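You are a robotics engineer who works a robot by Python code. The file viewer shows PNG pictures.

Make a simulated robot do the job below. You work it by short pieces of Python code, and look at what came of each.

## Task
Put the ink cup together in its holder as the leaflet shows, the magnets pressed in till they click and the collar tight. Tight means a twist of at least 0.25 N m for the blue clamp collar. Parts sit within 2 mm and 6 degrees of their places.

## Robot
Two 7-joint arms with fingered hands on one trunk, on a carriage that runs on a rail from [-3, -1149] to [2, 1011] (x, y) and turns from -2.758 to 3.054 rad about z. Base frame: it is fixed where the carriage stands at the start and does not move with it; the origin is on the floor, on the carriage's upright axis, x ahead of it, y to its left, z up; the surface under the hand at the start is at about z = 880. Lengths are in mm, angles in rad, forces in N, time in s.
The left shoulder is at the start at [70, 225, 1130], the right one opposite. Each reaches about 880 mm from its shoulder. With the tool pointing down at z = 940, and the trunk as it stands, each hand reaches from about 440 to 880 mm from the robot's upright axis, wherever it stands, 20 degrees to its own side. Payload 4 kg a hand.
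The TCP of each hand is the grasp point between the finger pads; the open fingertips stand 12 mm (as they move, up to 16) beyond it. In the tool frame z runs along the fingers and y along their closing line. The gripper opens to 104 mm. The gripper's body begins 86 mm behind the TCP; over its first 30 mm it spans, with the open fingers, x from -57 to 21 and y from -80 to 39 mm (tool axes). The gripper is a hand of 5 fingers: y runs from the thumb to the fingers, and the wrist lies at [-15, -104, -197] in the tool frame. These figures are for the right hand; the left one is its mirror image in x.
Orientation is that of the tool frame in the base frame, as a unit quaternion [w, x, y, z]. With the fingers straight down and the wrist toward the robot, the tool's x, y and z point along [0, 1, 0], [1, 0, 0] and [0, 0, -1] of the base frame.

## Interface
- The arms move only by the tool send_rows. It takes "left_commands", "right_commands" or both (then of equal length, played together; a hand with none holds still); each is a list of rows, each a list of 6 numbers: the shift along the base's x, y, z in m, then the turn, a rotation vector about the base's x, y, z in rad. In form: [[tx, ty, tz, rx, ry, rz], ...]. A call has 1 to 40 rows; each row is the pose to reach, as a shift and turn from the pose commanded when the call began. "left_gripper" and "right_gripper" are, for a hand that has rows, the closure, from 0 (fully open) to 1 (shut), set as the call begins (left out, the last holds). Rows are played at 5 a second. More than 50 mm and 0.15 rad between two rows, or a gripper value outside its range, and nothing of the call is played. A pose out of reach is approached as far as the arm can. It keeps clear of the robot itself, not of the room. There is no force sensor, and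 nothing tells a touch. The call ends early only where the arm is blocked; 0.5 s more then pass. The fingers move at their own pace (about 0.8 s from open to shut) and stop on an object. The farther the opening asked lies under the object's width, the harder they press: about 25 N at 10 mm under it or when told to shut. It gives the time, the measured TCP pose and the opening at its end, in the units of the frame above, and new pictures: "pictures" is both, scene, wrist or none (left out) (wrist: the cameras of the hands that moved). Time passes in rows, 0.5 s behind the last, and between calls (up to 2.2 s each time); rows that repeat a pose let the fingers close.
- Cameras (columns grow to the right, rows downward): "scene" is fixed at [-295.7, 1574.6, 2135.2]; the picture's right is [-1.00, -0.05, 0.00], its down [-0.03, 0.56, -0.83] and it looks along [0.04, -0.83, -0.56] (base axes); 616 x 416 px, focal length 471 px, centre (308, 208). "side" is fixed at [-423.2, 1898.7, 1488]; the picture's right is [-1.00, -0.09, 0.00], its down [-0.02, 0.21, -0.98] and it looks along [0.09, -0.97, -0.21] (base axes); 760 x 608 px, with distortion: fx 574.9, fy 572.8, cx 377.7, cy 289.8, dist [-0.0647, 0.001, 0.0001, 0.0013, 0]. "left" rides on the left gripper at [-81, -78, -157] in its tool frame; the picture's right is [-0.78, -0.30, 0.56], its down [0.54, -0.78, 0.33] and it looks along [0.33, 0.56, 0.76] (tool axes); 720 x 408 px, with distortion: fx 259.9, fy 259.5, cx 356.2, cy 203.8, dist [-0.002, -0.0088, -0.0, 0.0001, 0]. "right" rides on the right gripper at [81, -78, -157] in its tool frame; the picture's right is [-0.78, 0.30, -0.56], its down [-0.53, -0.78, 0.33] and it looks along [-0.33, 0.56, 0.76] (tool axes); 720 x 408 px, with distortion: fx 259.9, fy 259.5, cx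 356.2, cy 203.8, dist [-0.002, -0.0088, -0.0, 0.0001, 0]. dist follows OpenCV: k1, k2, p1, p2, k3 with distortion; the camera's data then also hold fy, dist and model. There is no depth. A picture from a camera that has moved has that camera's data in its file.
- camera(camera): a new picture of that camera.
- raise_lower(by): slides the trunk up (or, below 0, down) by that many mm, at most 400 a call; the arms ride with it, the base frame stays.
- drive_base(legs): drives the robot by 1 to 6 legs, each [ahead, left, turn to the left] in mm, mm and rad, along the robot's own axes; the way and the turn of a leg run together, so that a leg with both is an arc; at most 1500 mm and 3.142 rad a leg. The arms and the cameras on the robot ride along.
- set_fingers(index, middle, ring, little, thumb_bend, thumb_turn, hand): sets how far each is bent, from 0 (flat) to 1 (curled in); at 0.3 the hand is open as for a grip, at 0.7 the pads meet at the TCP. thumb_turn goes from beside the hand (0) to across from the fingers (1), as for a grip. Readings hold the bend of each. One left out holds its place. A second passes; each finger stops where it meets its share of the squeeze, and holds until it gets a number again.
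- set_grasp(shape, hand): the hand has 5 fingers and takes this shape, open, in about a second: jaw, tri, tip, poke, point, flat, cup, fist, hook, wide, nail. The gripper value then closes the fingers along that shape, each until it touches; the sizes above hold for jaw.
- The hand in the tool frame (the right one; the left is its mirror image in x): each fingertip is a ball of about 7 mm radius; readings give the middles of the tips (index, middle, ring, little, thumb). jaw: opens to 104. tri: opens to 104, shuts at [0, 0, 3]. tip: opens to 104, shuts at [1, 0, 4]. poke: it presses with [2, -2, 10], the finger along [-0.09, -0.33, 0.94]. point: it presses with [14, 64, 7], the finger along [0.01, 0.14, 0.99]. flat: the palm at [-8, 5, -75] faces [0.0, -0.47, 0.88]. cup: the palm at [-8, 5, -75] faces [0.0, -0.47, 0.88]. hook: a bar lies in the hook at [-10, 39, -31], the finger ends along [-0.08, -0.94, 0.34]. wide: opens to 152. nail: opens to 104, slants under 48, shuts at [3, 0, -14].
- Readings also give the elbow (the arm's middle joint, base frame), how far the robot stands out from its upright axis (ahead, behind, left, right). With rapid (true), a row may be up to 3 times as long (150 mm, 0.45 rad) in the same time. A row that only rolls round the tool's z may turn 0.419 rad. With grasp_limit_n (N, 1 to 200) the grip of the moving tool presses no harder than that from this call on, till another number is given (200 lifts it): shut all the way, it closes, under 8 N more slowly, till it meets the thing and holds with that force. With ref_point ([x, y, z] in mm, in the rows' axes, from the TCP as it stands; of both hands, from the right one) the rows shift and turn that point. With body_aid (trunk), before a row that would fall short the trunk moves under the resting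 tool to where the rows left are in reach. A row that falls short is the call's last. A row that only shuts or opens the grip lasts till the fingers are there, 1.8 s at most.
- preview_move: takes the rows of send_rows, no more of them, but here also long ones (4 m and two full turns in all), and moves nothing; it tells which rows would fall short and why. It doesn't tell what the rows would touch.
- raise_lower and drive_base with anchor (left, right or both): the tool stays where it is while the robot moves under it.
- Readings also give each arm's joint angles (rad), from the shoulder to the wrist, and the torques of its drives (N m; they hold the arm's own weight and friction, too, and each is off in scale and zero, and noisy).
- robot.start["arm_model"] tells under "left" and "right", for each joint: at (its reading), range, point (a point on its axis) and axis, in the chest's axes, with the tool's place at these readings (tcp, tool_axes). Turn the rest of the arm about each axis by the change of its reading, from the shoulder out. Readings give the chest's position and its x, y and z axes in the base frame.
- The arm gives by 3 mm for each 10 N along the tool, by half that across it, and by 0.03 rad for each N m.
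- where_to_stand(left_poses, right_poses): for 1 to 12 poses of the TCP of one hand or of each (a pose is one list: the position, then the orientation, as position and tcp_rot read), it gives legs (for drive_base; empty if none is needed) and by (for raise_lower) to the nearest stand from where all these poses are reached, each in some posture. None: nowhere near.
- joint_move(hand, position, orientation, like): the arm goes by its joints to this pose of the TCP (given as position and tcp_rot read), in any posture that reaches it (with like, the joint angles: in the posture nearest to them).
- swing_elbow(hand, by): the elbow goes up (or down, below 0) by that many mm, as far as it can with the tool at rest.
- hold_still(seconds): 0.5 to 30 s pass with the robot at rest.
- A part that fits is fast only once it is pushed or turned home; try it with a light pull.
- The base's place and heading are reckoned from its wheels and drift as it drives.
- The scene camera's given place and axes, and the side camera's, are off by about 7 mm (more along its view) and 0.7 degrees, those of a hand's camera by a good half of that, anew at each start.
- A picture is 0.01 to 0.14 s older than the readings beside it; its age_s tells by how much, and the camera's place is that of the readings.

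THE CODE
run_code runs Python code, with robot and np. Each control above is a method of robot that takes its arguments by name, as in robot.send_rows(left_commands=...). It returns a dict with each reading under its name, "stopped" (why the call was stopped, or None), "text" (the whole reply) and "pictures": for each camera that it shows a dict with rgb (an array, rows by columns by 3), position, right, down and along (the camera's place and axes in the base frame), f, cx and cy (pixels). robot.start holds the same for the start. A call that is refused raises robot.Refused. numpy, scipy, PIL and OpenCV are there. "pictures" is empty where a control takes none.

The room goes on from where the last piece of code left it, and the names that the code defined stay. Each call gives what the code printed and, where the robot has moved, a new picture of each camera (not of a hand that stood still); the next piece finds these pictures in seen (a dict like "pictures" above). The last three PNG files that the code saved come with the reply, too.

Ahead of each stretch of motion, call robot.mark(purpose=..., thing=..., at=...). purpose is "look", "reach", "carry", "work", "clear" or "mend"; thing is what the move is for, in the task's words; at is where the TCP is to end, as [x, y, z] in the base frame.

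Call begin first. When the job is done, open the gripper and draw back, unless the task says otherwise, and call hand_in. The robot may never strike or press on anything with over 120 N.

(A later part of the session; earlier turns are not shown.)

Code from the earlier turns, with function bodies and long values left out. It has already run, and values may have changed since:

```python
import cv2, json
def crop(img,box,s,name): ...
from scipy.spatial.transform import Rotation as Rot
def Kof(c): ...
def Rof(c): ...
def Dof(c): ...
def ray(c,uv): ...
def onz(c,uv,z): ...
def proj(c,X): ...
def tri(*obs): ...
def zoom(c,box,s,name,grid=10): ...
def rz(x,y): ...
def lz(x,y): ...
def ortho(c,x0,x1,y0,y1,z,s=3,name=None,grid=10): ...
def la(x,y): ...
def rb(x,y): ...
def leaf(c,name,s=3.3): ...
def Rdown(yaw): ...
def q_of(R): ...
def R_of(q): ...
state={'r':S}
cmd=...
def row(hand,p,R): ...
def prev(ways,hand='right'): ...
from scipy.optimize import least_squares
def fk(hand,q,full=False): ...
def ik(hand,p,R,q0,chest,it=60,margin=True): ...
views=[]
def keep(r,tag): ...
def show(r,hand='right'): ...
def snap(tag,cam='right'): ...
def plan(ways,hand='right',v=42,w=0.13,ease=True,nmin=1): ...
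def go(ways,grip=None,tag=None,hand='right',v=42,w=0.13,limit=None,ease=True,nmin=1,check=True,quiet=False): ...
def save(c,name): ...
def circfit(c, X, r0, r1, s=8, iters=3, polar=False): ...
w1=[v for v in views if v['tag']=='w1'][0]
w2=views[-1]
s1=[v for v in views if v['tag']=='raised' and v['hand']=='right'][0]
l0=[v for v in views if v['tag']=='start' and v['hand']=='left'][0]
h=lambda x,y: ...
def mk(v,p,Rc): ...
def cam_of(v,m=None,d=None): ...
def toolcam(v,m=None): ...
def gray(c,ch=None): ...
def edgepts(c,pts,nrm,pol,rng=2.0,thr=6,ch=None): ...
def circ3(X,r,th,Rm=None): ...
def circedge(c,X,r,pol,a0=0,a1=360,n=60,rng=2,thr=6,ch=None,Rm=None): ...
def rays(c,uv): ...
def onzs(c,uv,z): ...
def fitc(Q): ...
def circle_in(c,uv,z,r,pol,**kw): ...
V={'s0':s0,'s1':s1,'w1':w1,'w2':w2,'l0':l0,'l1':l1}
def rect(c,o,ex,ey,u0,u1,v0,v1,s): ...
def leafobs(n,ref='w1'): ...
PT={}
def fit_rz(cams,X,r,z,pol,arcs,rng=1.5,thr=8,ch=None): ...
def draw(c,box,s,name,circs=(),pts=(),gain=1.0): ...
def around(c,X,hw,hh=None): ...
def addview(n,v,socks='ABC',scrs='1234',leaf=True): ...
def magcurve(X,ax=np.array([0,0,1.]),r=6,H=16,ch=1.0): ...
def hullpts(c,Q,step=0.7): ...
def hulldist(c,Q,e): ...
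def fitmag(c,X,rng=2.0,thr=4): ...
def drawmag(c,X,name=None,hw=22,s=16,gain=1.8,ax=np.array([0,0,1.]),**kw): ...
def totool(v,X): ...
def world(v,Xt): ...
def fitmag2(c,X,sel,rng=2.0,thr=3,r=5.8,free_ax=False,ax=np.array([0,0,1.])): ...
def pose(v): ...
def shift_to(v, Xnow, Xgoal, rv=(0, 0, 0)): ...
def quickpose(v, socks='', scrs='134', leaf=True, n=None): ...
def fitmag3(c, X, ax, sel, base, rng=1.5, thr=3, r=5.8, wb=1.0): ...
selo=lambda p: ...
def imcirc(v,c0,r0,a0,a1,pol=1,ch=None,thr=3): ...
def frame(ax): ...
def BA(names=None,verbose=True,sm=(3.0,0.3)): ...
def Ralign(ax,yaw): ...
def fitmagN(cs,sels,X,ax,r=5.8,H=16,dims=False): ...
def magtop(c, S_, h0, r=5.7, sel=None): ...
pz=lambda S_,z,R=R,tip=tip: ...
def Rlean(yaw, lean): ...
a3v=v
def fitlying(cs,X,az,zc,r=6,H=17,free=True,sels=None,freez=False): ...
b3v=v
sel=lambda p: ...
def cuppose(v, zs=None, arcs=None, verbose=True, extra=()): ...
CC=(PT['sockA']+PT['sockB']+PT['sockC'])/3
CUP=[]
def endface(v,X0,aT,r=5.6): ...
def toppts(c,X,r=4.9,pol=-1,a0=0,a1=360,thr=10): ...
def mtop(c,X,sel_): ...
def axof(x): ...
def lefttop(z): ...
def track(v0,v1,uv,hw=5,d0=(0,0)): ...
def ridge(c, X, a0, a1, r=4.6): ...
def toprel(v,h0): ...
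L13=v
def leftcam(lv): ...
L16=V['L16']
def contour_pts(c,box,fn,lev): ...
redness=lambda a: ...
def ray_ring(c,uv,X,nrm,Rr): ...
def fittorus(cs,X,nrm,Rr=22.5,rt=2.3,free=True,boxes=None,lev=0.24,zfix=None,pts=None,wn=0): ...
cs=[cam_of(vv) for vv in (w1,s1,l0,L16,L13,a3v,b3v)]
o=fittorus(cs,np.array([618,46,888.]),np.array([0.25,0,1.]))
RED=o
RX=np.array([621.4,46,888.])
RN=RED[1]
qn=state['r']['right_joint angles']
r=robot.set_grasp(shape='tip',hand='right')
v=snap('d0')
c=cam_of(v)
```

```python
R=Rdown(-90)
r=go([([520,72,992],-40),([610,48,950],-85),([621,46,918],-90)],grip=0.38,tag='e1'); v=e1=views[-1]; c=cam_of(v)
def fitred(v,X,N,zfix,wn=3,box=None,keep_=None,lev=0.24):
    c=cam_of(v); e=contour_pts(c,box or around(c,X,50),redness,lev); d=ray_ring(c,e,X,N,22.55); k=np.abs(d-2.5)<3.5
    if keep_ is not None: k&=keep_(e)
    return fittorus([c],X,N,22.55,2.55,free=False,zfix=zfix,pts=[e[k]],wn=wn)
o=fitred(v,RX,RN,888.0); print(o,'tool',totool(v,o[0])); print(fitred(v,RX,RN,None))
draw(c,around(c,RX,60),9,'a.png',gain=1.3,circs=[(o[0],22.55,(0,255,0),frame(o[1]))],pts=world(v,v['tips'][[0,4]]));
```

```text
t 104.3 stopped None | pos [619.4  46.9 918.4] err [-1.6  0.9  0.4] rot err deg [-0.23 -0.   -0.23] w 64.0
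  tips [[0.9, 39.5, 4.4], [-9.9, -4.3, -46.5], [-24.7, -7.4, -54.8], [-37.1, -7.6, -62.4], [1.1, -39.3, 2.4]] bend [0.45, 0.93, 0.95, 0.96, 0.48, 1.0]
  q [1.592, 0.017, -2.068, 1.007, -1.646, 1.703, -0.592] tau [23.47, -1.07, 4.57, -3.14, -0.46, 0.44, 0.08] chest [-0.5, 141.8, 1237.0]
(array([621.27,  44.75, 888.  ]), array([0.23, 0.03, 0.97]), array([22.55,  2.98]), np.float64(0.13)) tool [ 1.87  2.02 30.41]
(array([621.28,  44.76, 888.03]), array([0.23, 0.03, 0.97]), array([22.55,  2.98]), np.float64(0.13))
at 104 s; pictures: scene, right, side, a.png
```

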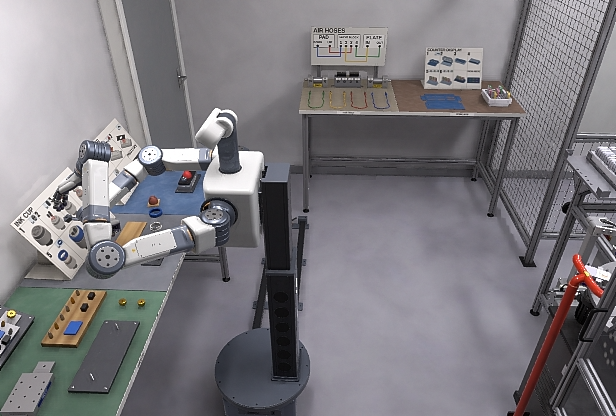

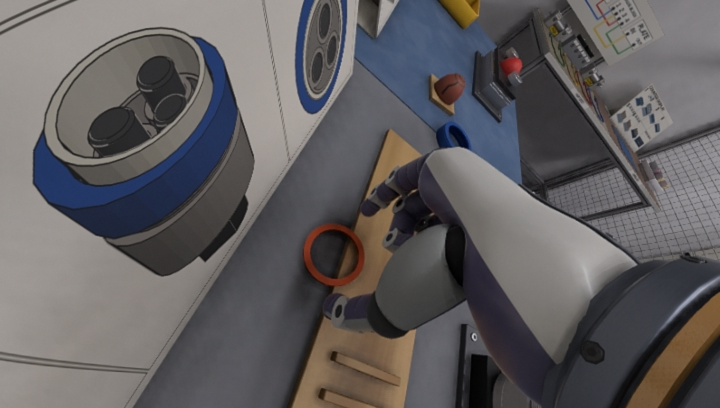

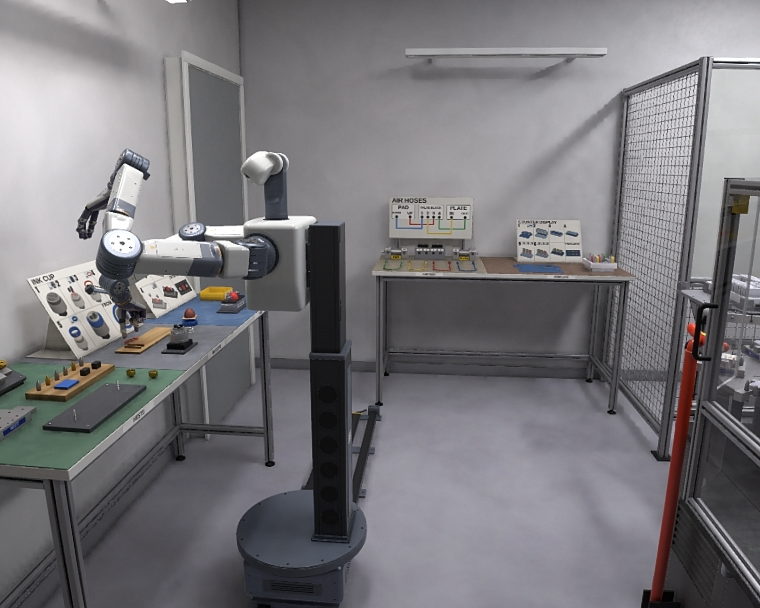

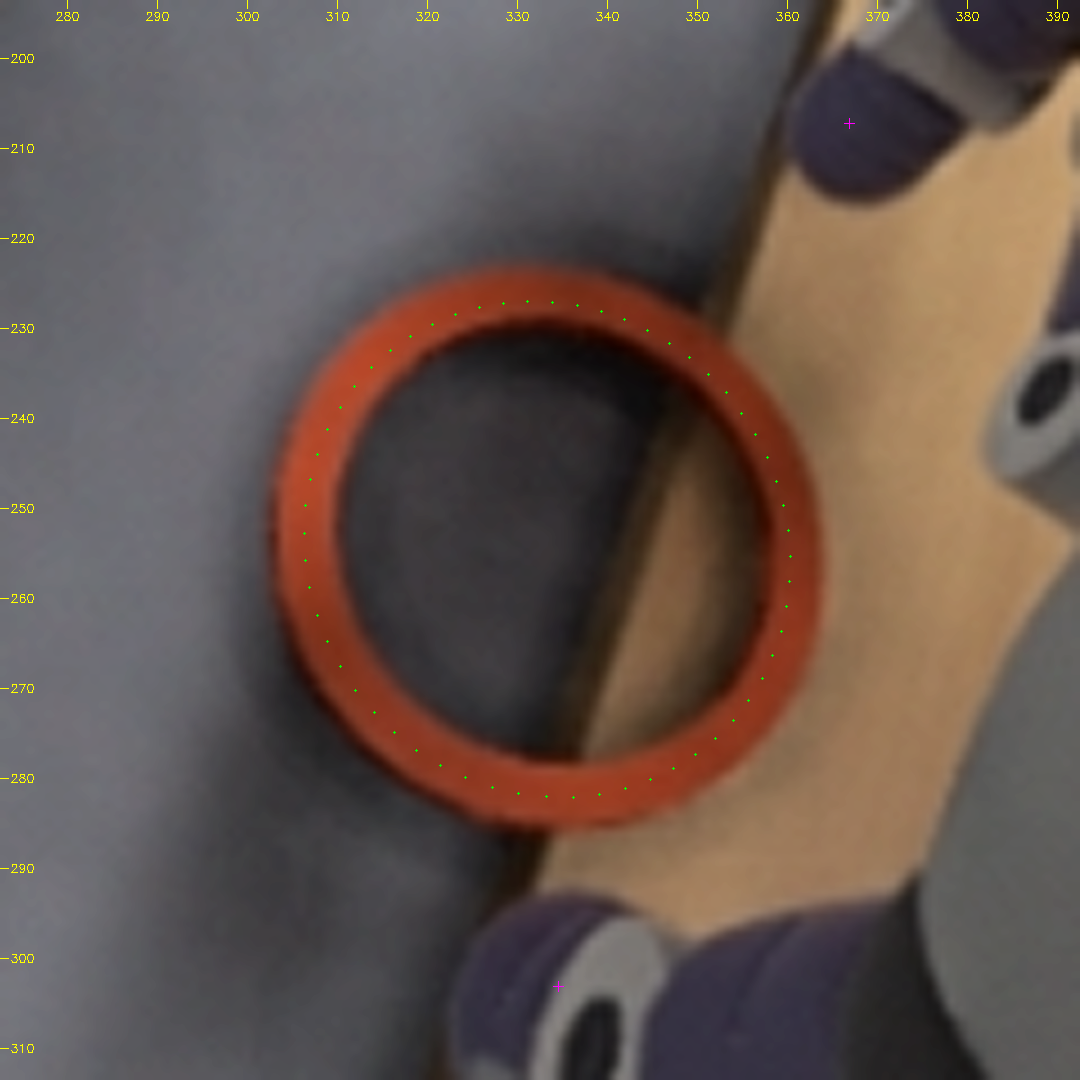

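```python
RX=o[0]; RN=o[1]
p=cmd['right'][0]+R.apply([1.87-0.5,2.02+0.2,0]); p[2]=890.6
r=go([(p+[0,0,8],R),(p,R)],v=10,tag='e2'); v=e2=views[-1]; c=cam_of(v)
o=fitred(v,RX,RN,887.6); print(o,'tool',totool(v,o[0])); o2=fitred(v,RX,RN,None); print(o2,totool(v,o2[0])); print(world(v,v['tips'][[0,4]]))
draw(c,around(c,RX,60),9,'a.png',gain=1.3,circs=[(o[0],22.55,(0,255,0),frame(o[1]))],pts=world(v,v['tips'][[0,4]]));
```

```text
t 105.3 stopped None | pos [621.8  45.9 892.6] err [-0.57  2.12  2.  ] rot err deg [-0.11 -0.11 -0.11] w 64.0
  tips [[0.9, 39.5, 4.4], [-9.9, -4.3, -46.5], [-24.7, -7.4, -54.8], [-37.1, -7.6, -62.4], [1.1, -39.3, 2.4]] bend [0.45, 0.93, 0.95, 0.96, 0.48, 1.0]
  q [1.543, 0.003, -2.087, 0.962, -1.669, 1.665, -0.599] tau [23.34, -2.36, 4.3, -3.32, -0.3, 0.53, 0.07] chest [-0.5, 141.9, 1237.0]
(array([621.1 ,  45.81, 887.6 ]), array([0.25, 0.04, 0.97]), array([22.55,  3.05]), np.float64(0.15)) tool [-0.71  0.09  5.  ]
(array([621.51,  46.19, 888.47]), array([0.24, 0.03, 0.97]), array([22.55,  3.02]), np.float64(0.15)) [-0.3  -0.3   4.13]
[[622.63   6.39 888.28]
 [622.98  85.19 890.12]]
at 105 s; pictures: scene, right, side, a.png
```

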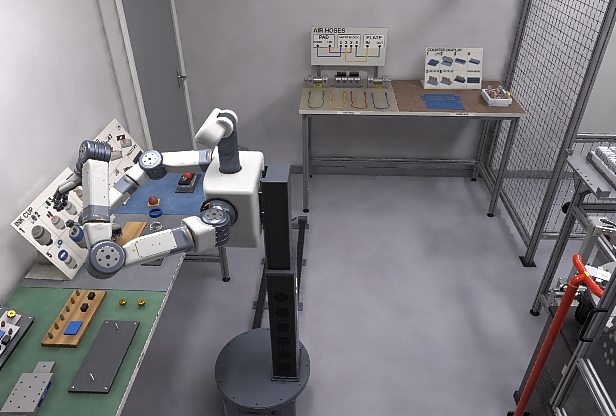

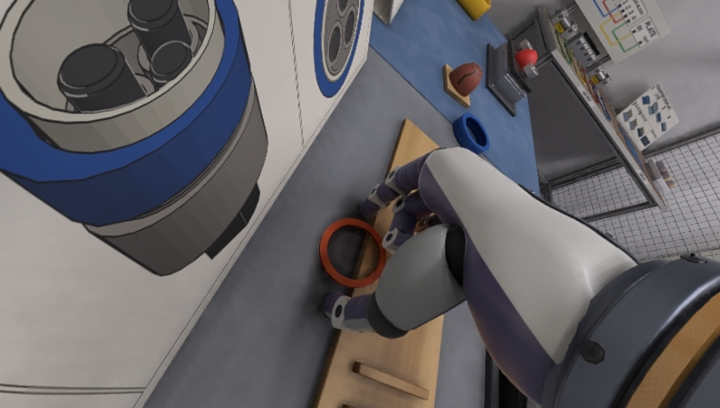

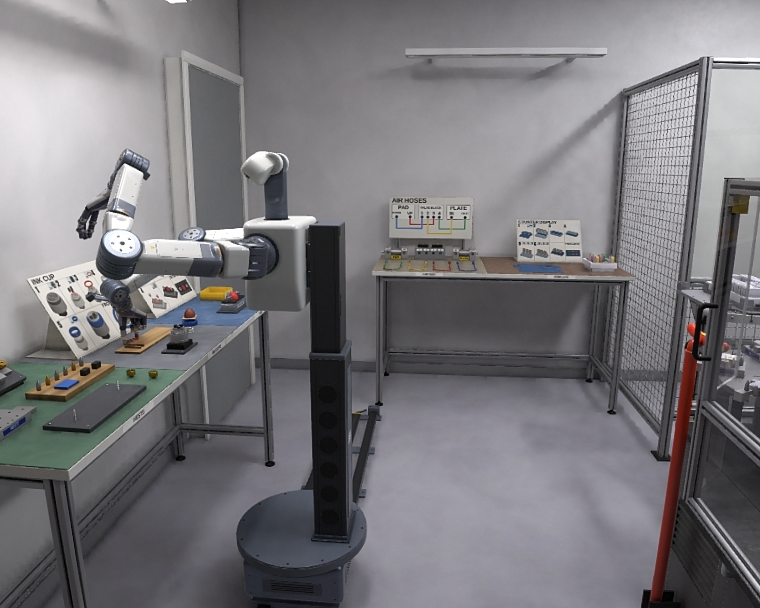

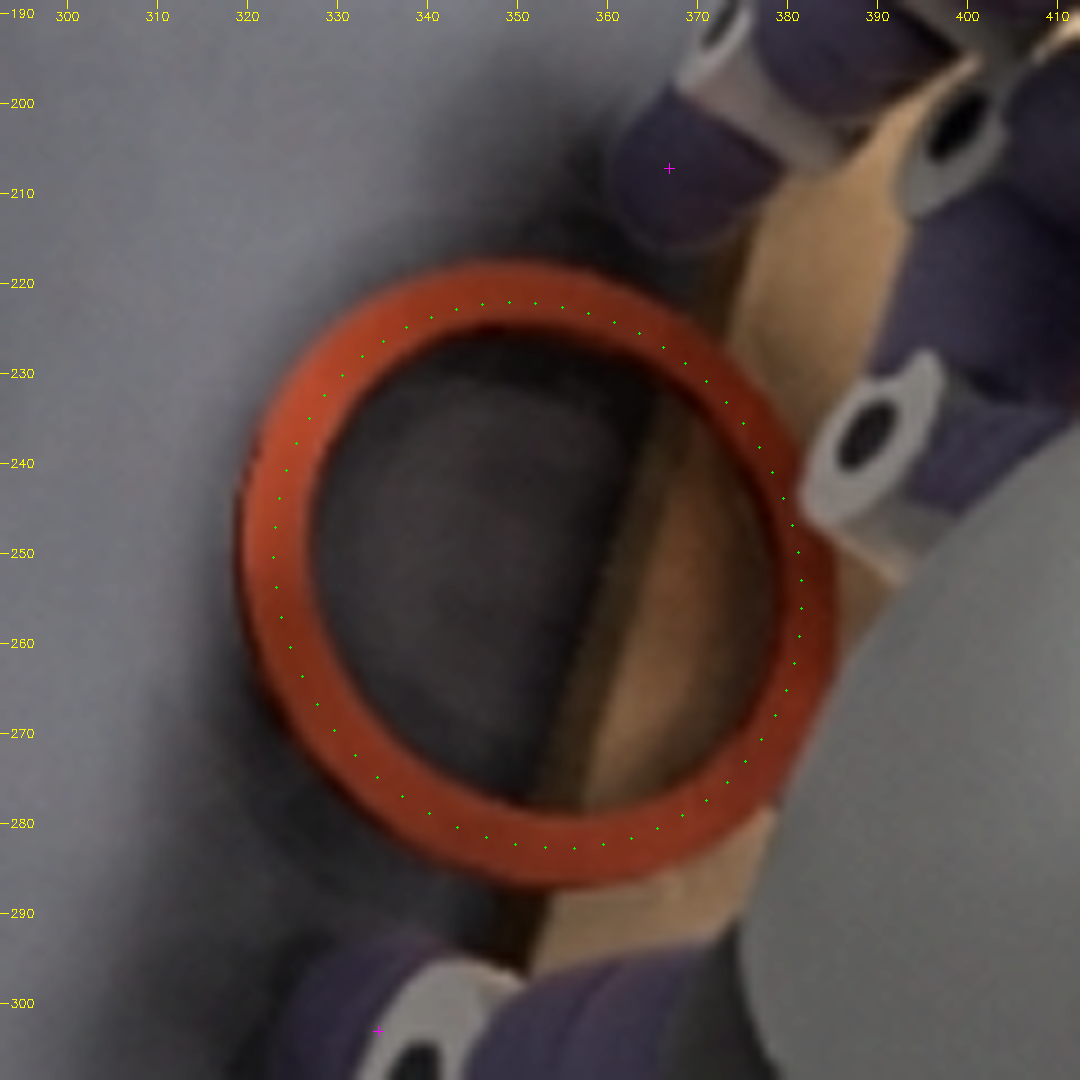

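```python
p=cmd['right'][0]+[-1.0,0,-1.3]
r=go([(p,R)])
r=go([(p,R)],grip=1.0,limit=6,tag='e3'); v=e3=views[-1]; c=cam_of(v)
o=fitred(v,RX,RN,None); print(o,'tool',totool(v,o[0]))
draw(c,around(c,RX,60),9,'a.png',gain=1.5,circs=[(o[0],22.55,(0,255,0),frame(o[1]))],pts=world(v,v['tips'][[0,4]]));
```

```text
t 106.0 stopped None | pos [620.5  45.3 891.2] err [-0.87  1.52  1.9 ] rot err deg [-0.23 -0.23 -0.11] w 63.9
  tips [[0.9, 39.5, 4.4], [-9.9, -4.3, -46.5], [-24.7, -7.4, -54.8], [-37.1, -7.6, -62.4], [1.1, -39.3, 2.4]] bend [0.44, 0.93, 0.95, 0.96, 0.48, 1.0]
  q [1.543, 0.005, -2.087, 0.967, -1.669, 1.665, -0.593] tau [21.88, -1.82, 4.06, -3.21, -0.15, 0.5, -0.02] chest [-0.7, 141.9, 1237.0]
t 106.7 stopped None | pos [620.4  45.2 891.3] err [-0.97  1.42  2.  ] rot err deg [-0.11 -0.23 -0.11] w 51.4
  tips [[-0.5, 31.2, 4.1], [-9.9, -4.3, -46.5], [-24.7, -7.4, -54.8], [-37.1, -7.6, -62.4], [1.2, -34.0, 3.2]] bend [0.51, 0.93, 0.95, 0.96, 0.5, 1.0]
  q [1.543, 0.007, -2.087, 0.969, -1.669, 1.665, -0.593] tau [21.05, -1.86, 3.88, -2.69, -0.16, 0.23, -0.02] chest [-0.9, 141.8, 1237.0]
(array([621.16,  45.97, 887.2 ]), array([0.24, 0.04, 0.97]), array([22.55,  3.07]), np.float64(0.14)) tool [ 0.74 -0.78  4.1 ]
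at 107 s; pictures: scene, right, side, a.png
```

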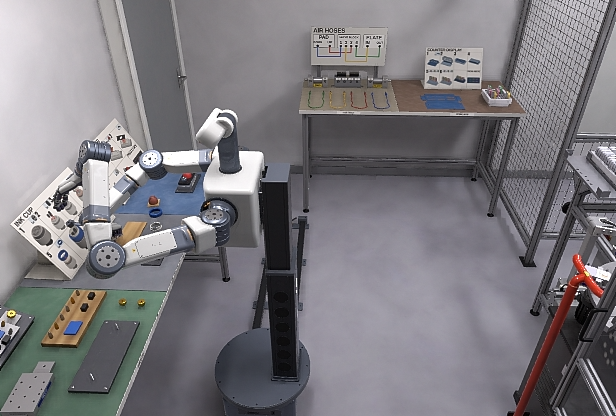

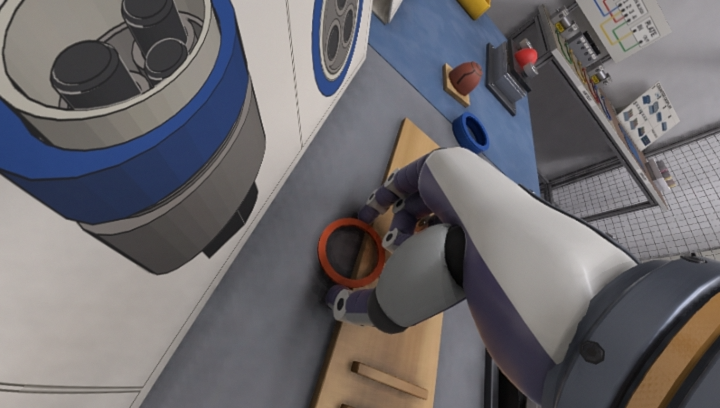

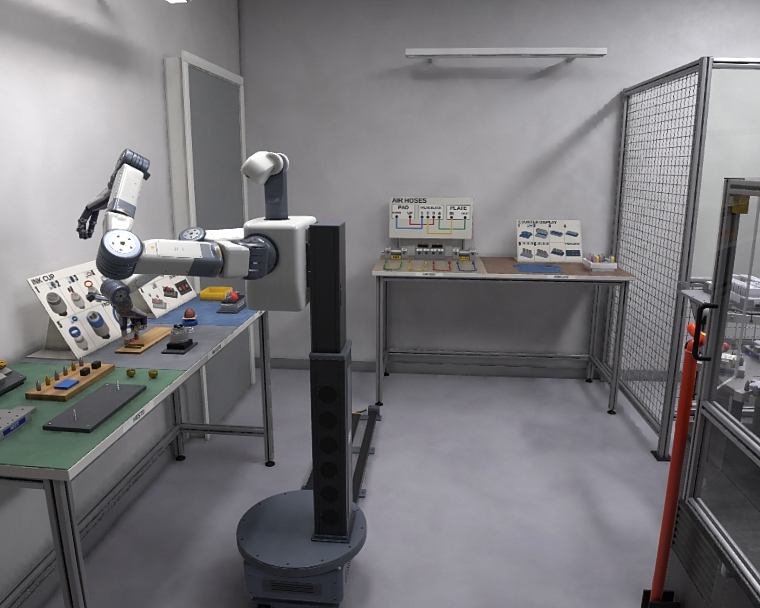

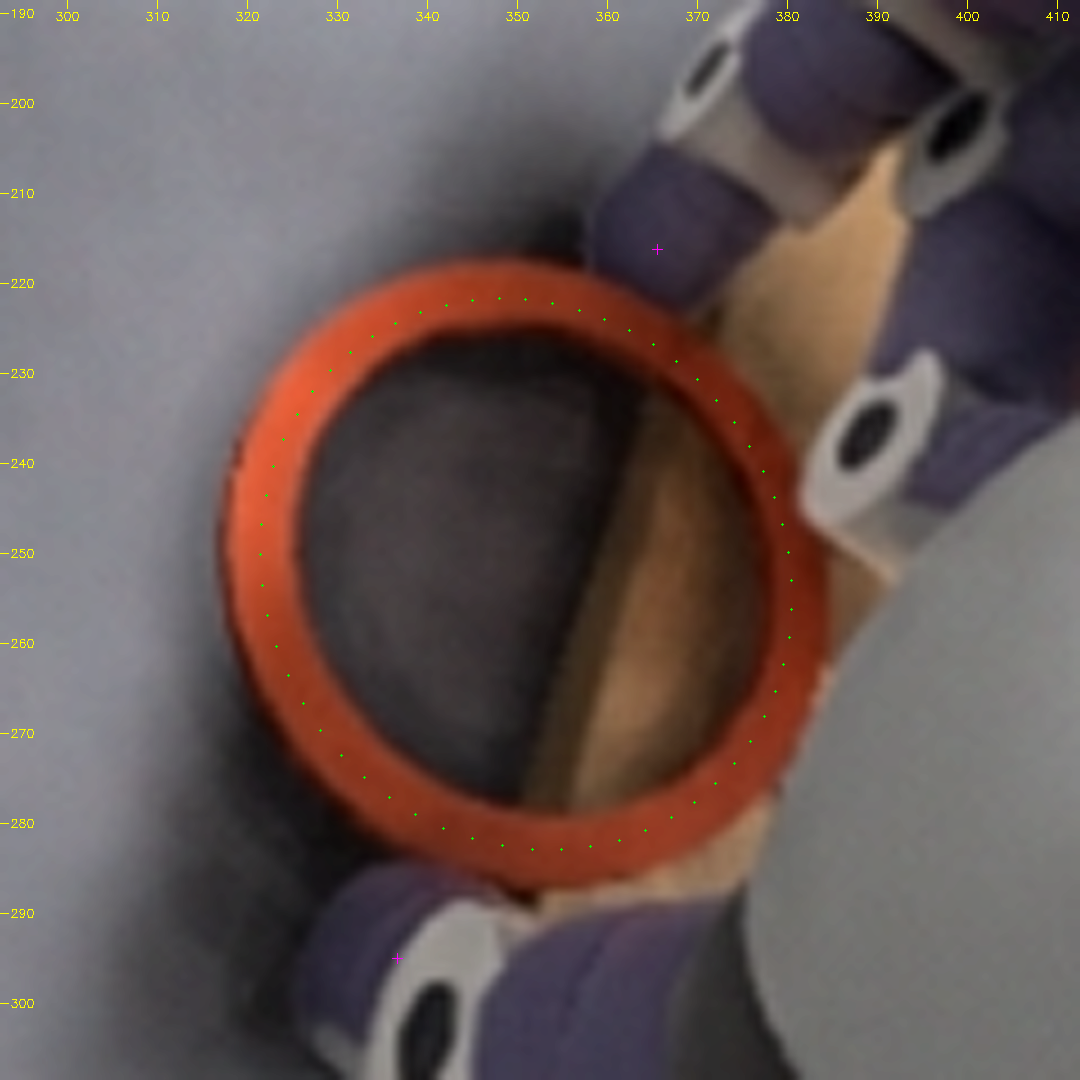

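```python
robot.mark(purpose='carry',thing='red seal',at=[415,99,958])
p=cmd['right'][0]
r=go([(p+[0,0,1],R),(p+[0,0,8],R),(p+[0,0,24],R)],v=7,tag='e4',ease=False); v=e4=views[-1]; c=cam_of(v)
o=fitred(v,world(v,[0.7,-0.8,4.1]),RN,None); print(o,'tool',totool(v,o[0]),pose(v)[1].inv().apply(o[1]))
draw(c,around(c,o[0],60),9,'a.png',gain=1.5,circs=[(o[0],22.55,(0,255,0),frame(o[1]))],pts=world(v,v['tips'][[0,4]]));
```

```text
t 108.0 stopped None | pos [621.2  44.8 915. ] err [-0.17  1.02  1.7 ] rot err deg [-0.11 -0.11 -0.11] w 46.0
  tips [[0.2, 29.0, 4.2], [-8.9, -4.2, -55.9], [-24.2, -7.1, -64.6], [-35.8, -7.7, -68.5], [-0.1, -31.6, 3.2]] bend [0.53, 0.99, 1.0, 1.0, 0.51, 1.0]
  q [1.585, 0.023, -2.072, 1.005, -1.653, 1.695, -0.595] tau [23.12, -2.34, 5.09, -3.84, -0.29, 0.62, 0.0] chest [-0.6, 141.8, 1237.0]
(array([624.19,  47.46, 914.12]), array([ 0.24, -0.02,  0.97]), array([22.55,  2.54]), np.float64(0.19)) tool [ 2.98 -2.67  0.88] [ 0.24  0.02 -0.97]
at 108 s; pictures: scene, right, side, a.png
```

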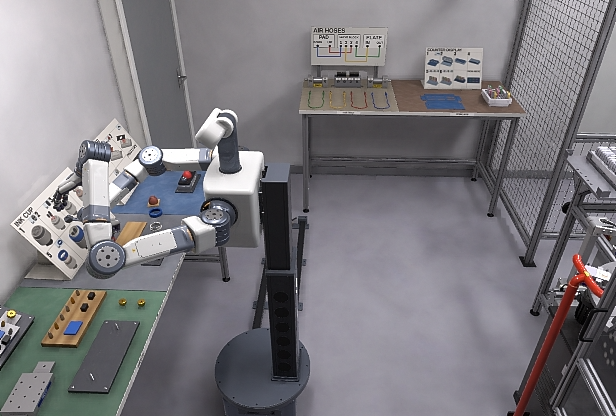

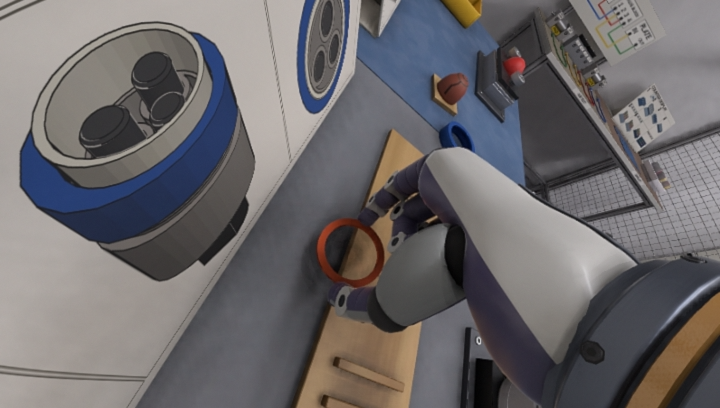

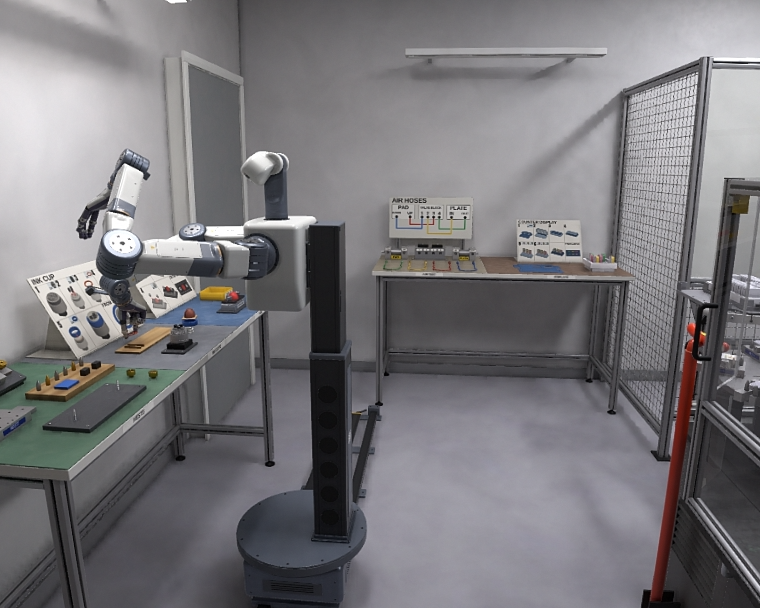

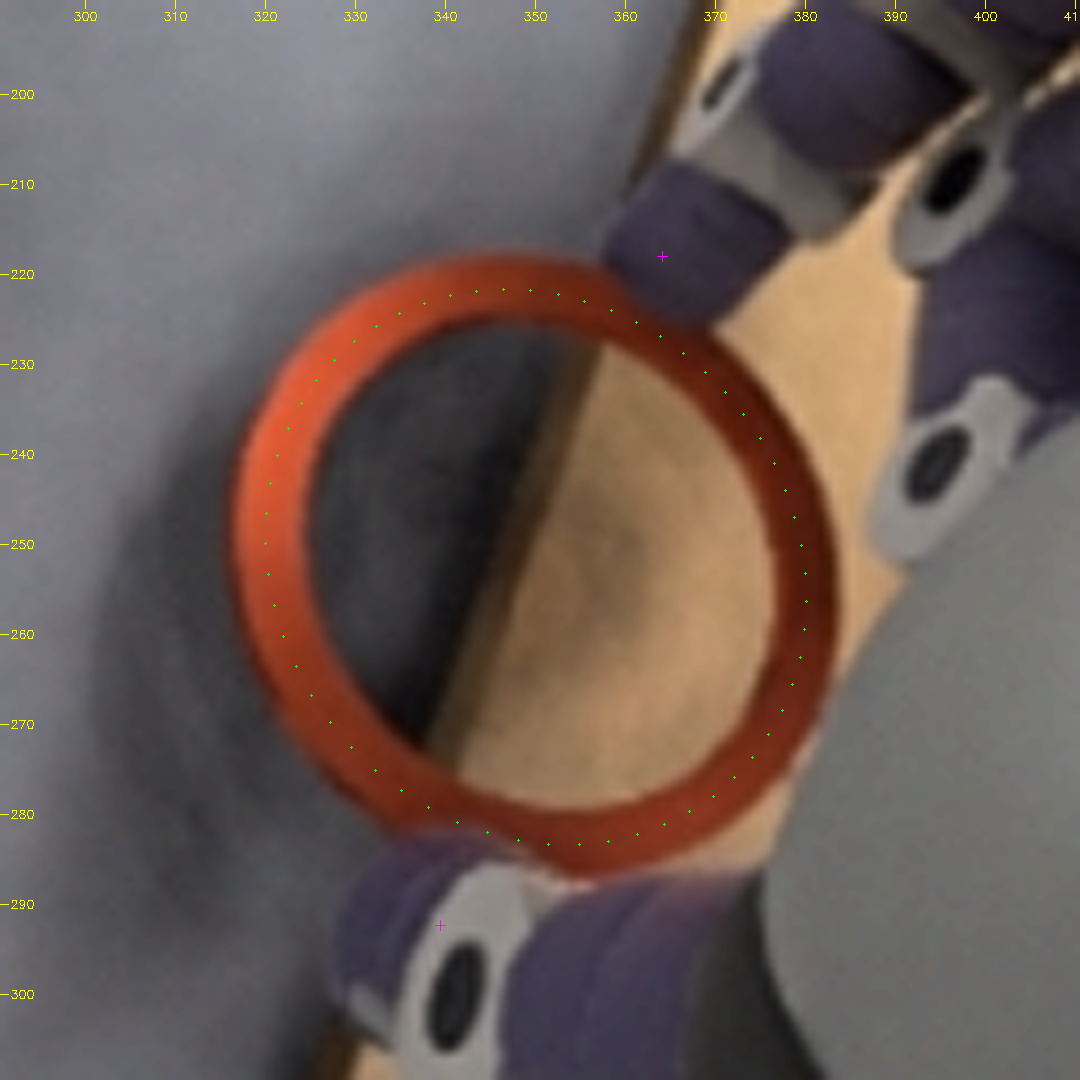

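```python
def fitred_t(v,Xt,Nt,**kw):
    tc=toolcam(v); flip=np.diag([1,-1,-1.])   # fit in a frame with z up
    c=dict(tc); c['position']=flip@tc['position']
    for k in('right','down','along'): c[k]=flip@tc[k]
    X=flip@Xt; N=flip@Nt; e=contour_pts(c,around(c,X,50),redness,0.24); d=ray_ring(c,e,X,N,22.55); e=e[np.abs(d-2.8)<2.5]
    o=fittorus([c],X,N,22.55,2.9,free=False,zfix=X[2],pts=[e],wn=3); return flip@o[0],flip@o[1],o[2],o[3]
Xt,Nt,_,res=fitred_t(e4,np.array([1.2,-1.1,4.1]),np.array([0.24,0,-0.97])); print(Xt,Nt,res)
def Rlevel(Nt,yaw):
    R0=Rdown(yaw); n=R0.apply(Nt); k=np.cross(n,[0,0,1.]); return Rot.from_rotvec(k/np.linalg.norm(k)*np.arccos(n[2]))*R0
Rp=Rlevel(Nt,-50); CCn=CC+[-0.5,0,0]
at=lambda z:np.r_[CCn[:2],z]-Rp.apply(Xt)
r=go([([600,52,955],-86),(at(992)+[50,-12,0],Rlevel(Nt,-58)),(at(985),Rp),(at(968),Rp)],tag='e5',v=34); v=e5=views[-1]
c=quickpose(v,'','1234',leaf=False); o=fitred_t(v,Xt,Nt); print(o); print('ring-cup',world(v,o[0])-CC,pose(v)[1].apply(o[1]))
draw(c,around(c,CC,62),9,'a.png',gain=1.5,circs=[(CC+[0,0,dz],r_) for dz,r_,_,_ in CUP]+[(world(v,o[0]),22.55,(0,255,255),frame(pose(v)[1].apply(o[1])))]);
```

```text
[ 2.94 -2.65  0.92] [ 0.24  0.02 -0.97] 0.2
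t 110.2 stopped None | pos [412.8  98.3 967.9] err [-0.91  2.8  -0.34] rot err deg [-0.    0.26 -0.3 ] w 46.0
  tips [[0.2, 29.0, 4.2], [-8.6, -3.6, -58.1], [-24.6, -4.9, -65.9], [-37.2, -5.8, -71.2], [-0.1, -31.6, 3.2]] bend [0.53, 1.0, 1.0, 1.0, 0.51, 1.0]
  q [1.824, 0.145, -2.075, 2.218, -1.981, 1.67, -0.08] tau [15.98, -0.45, 5.4, -0.47, -0.34, 0.55, -0.05] chest [1.2, 142.4, 1240.3]
pose e5 [413.09  97.83 968.06] d [ 0.29 -0.47  0.16 -0.02 -0.06  0.05] ['scr1', 'scr4'] 2 rms 0.54
(array([ 3.24, -2.5 ,  0.92]), array([ 0.25,  0.02, -0.97]), array([22.55,  2.53]), np.float64(0.14))
ring-cup [-0.78  2.4  10.98] [0.01 0.   1.  ]
at 110 s; pictures: scene, right, side, a.png
```

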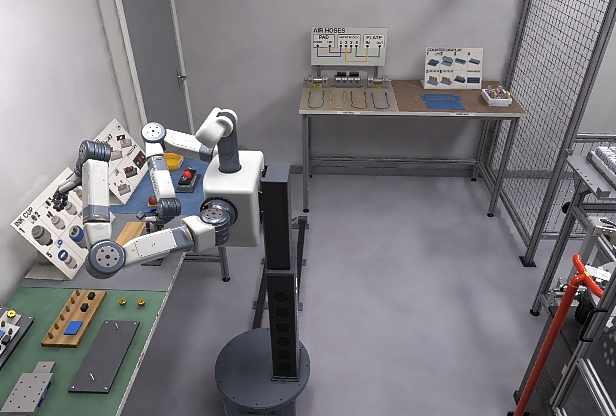

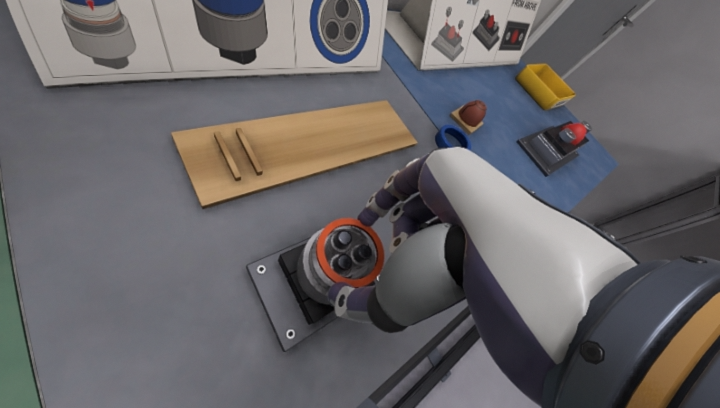

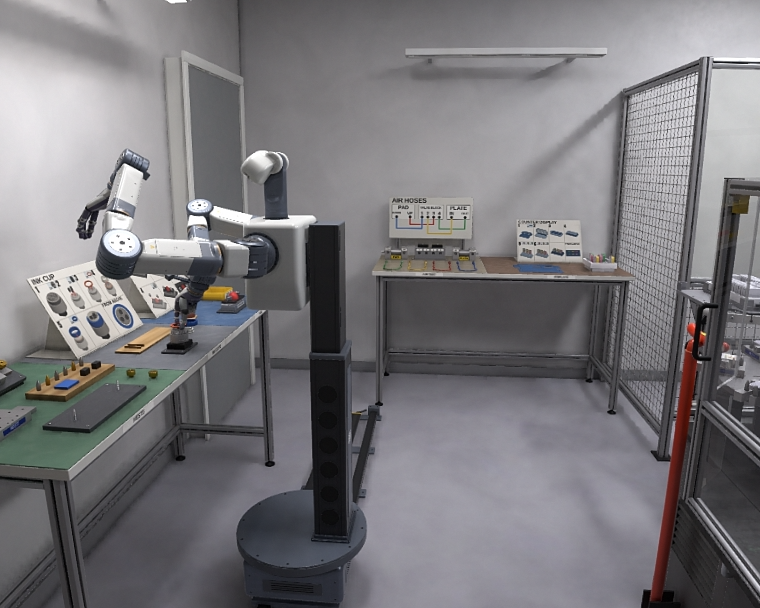

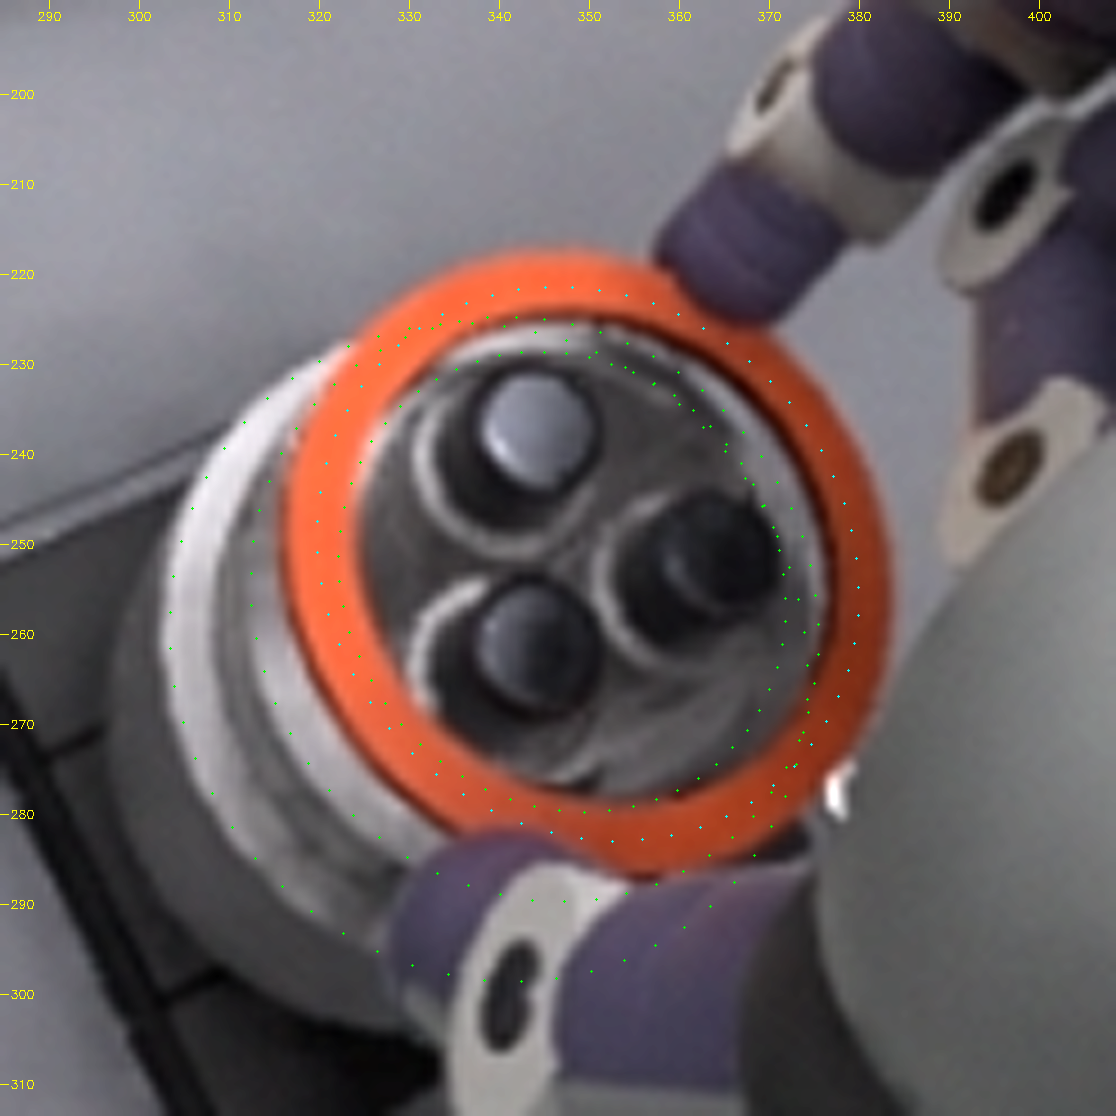

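```python
v=V['e5']
c=cuppose(v)
def fitring_t(v,Xt,Nt,z,rt=2.9,lev=0.24,wn=3):
    tc=toolcam(v); flip=np.diag([1,-1,-1.])
    c=dict(tc); c['position']=flip@tc['position']
    for k in('right','down','along'): c[k]=flip@tc[k]
    X=flip@Xt; N=flip@Nt; e=contour_pts(c,around(c,X,50),redness,lev); d=ray_ring(c,e,X,N,22.55); e=e[np.abs(d-2.8)<2.5]
    def f(x): return np.r_[ray_ring(c,e,np.r_[x[:2],-z],np.r_[x[2:4],1],x[4])-x[5],wn*(x[2:4]-N[:2]/N[2])]
    o=least_squares(f,np.r_[X[:2],N[:2]/N[2],22.55,rt],loss='soft_l1',f_scale=0.3,x_scale=[1,1,.05,.05,1,1]); x=o.x
    n=np.r_[x[2:4],1]; n/=np.linalg.norm(n)
    return flip@np.r_[x[:2],-z],flip@n,x[4:],np.median(np.abs(o.fun)).round(2)
for z in (1,2,3,4,5,6):
    o=fitring_t(v,np.array([1.5,-1,4.]),Nt,z); print(z,o, world(v,o[0])-CC, pose(v)[1].apply(o[1]))
print(state['r']['right_fingertips'])
o=fitring_t(v,np.array([1.5,-1,4.]),Nt,4.1)
Xw=world(v,o[0])
draw(c,around(c,CC,80),6,'a.png',[(CC+[0,0,-.5],19.7),(CC+[0,0,-6.3],25.5),(Xw,22.5,(0,255,255))])
save(c,'b.png')
```

```text
cuppose e5 [412.92  96.97 967.92] d [ 0.12 -1.33  0.02  0.64 -0.16  0.09] n [25, 40, 40] med 0.39
1 (array([ 3.18, -2.39,  1.  ]), array([ 0.25,  0.02, -0.97]), array([22.53,  2.53]), np.float64(0.15)) [-0.91  1.43 10.81] [ 0.01 -0.01  1.  ]
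2 (array([ 2.68, -1.91,  2.  ]), array([ 0.25,  0.02, -0.97]), array([22.68,  2.54]), np.float64(0.15)) [-0.78  0.9   9.72] [ 0.01 -0.01  1.  ]
3 (array([ 2.18, -1.42,  3.  ]), array([ 0.25,  0.02, -0.97]), array([22.82,  2.56]), np.float64(0.15)) [-0.64  0.37  8.63] [ 0.01 -0.01  1.  ]
4 (array([ 1.68, -0.93,  4.  ]), array([ 0.25,  0.02, -0.97]), array([22.97,  2.58]), np.float64(0.15)) [-0.51 -0.17  7.54] [ 0.01 -0.01  1.  ]
5 (array([ 1.18, -0.45,  5.  ]), array([ 0.25,  0.02, -0.97]), array([23.12,  2.59]), np.float64(0.15)) [-0.38 -0.7   6.46] [ 0.01 -0.01  1.  ]
6 (array([0.69, 0.04, 6.  ]), array([ 0.25,  0.02, -0.97]), array([23.26,  2.61]), np.float64(0.15)) [-0.24 -1.23  5.37] [ 0.01 -0.01  1.  ]
[[0.2, 29.0, 4.2], [-8.6, -3.6, -58.1], [-24.6, -4.9, -65.9], [-37.2, -5.8, -71.2], [-0.1, -31.6, 3.2]]
at 110 s; pictures: a.png, b.png
```

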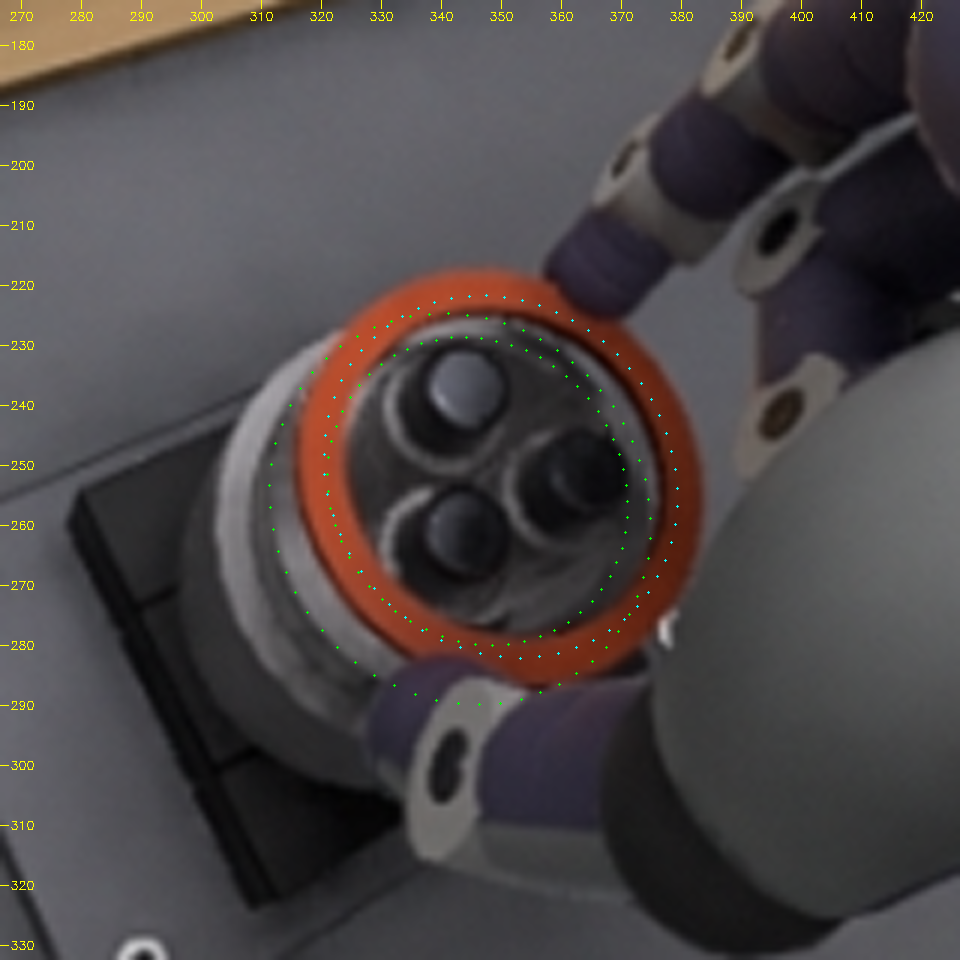

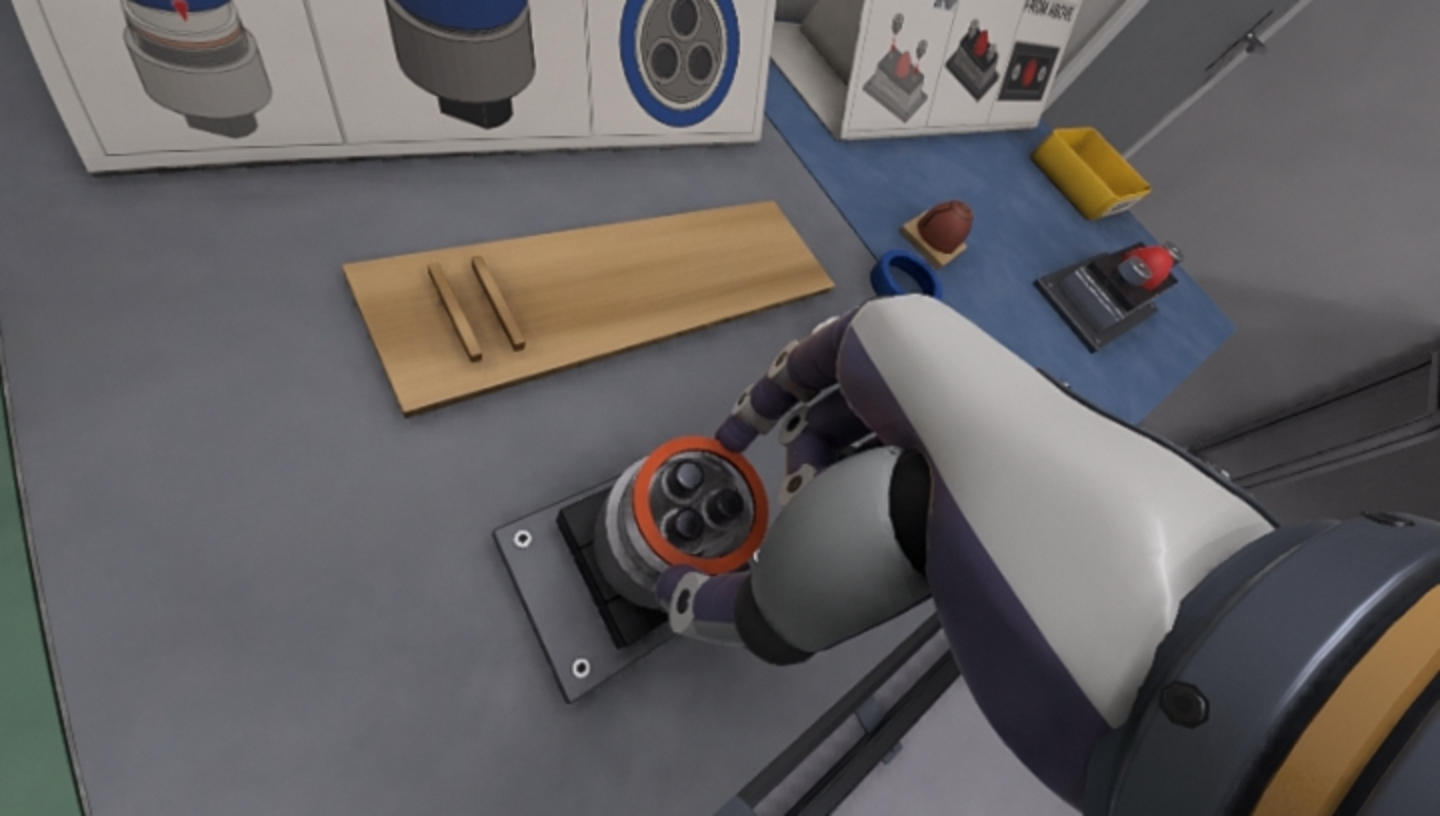

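```python
print({k:PT[k] for k in PT if k[0]=='s'})
cs=[(PT['sock'+k],8.35) for k in 'ABC']+[(PT['sock'+k]+[0,0,9],6,(255,255,0)) for k in 'ABC']+[(CC+[0,0,-18.08],29.82,(255,0,0)),(CC+[0,0,-6.33],25.5,(255,0,0))]+[(PT['scr'+k],3.55) for k in '1234']
draw(c,around(c,CC,55),9,'a.png',cs,gain=1.7)
draw(c,(230,240,330,350),9,'b.png',cs,gain=1.2)
print(v['tcp'],v['position'],cam_of(v,np.zeros(6),np.zeros(6))['position'])
print([(k,np.round(V[k].get('d',0),2)) for k in ['L16','q0','q1','q2','q3','q4']])
```

```text
{'scr1': array([445.03, 149.31, 891.31]), 'scr2': array([444.8 ,  49.67, 891.25]), 'scr3': array([385.07,  49.59, 891.39]), 'scr4': array([385.18, 149.23, 891.19]), 'sockA': array([425.27,  99.52, 956.93]), 'sockB': array([409.67,  90.47, 956.89]), 'sockC': array([409.68, 108.52, 956.9 ])}
[412.8  98.3 967.9] [ 393.5  187.6 1139. ] [ 393.92  187.56 1139.18]
[('L16', array([ 1.34,  0.07, -0.22,  0.62,  0.02, -0.08])), ('q0', array([ 0.37, -0.03, -0.21,  0.2 , -0.06,  0.1 ])), ('q1', array([1.94, 0.02, 0.01, 0.17, 0.29, 0.01])), ('q2', array([ 0.64, -1.22,  0.18,  0.28, -0.17,  0.04])), ('q3', array([ 1.16,  0.25,  0.39,  0.01, -0.03,  0.03])), ('q4', array([-0.66, -1.56, -0.02,  0.38, -0.11,  0.1 ]))]
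at 110 s; pictures: a.png, b.png
```

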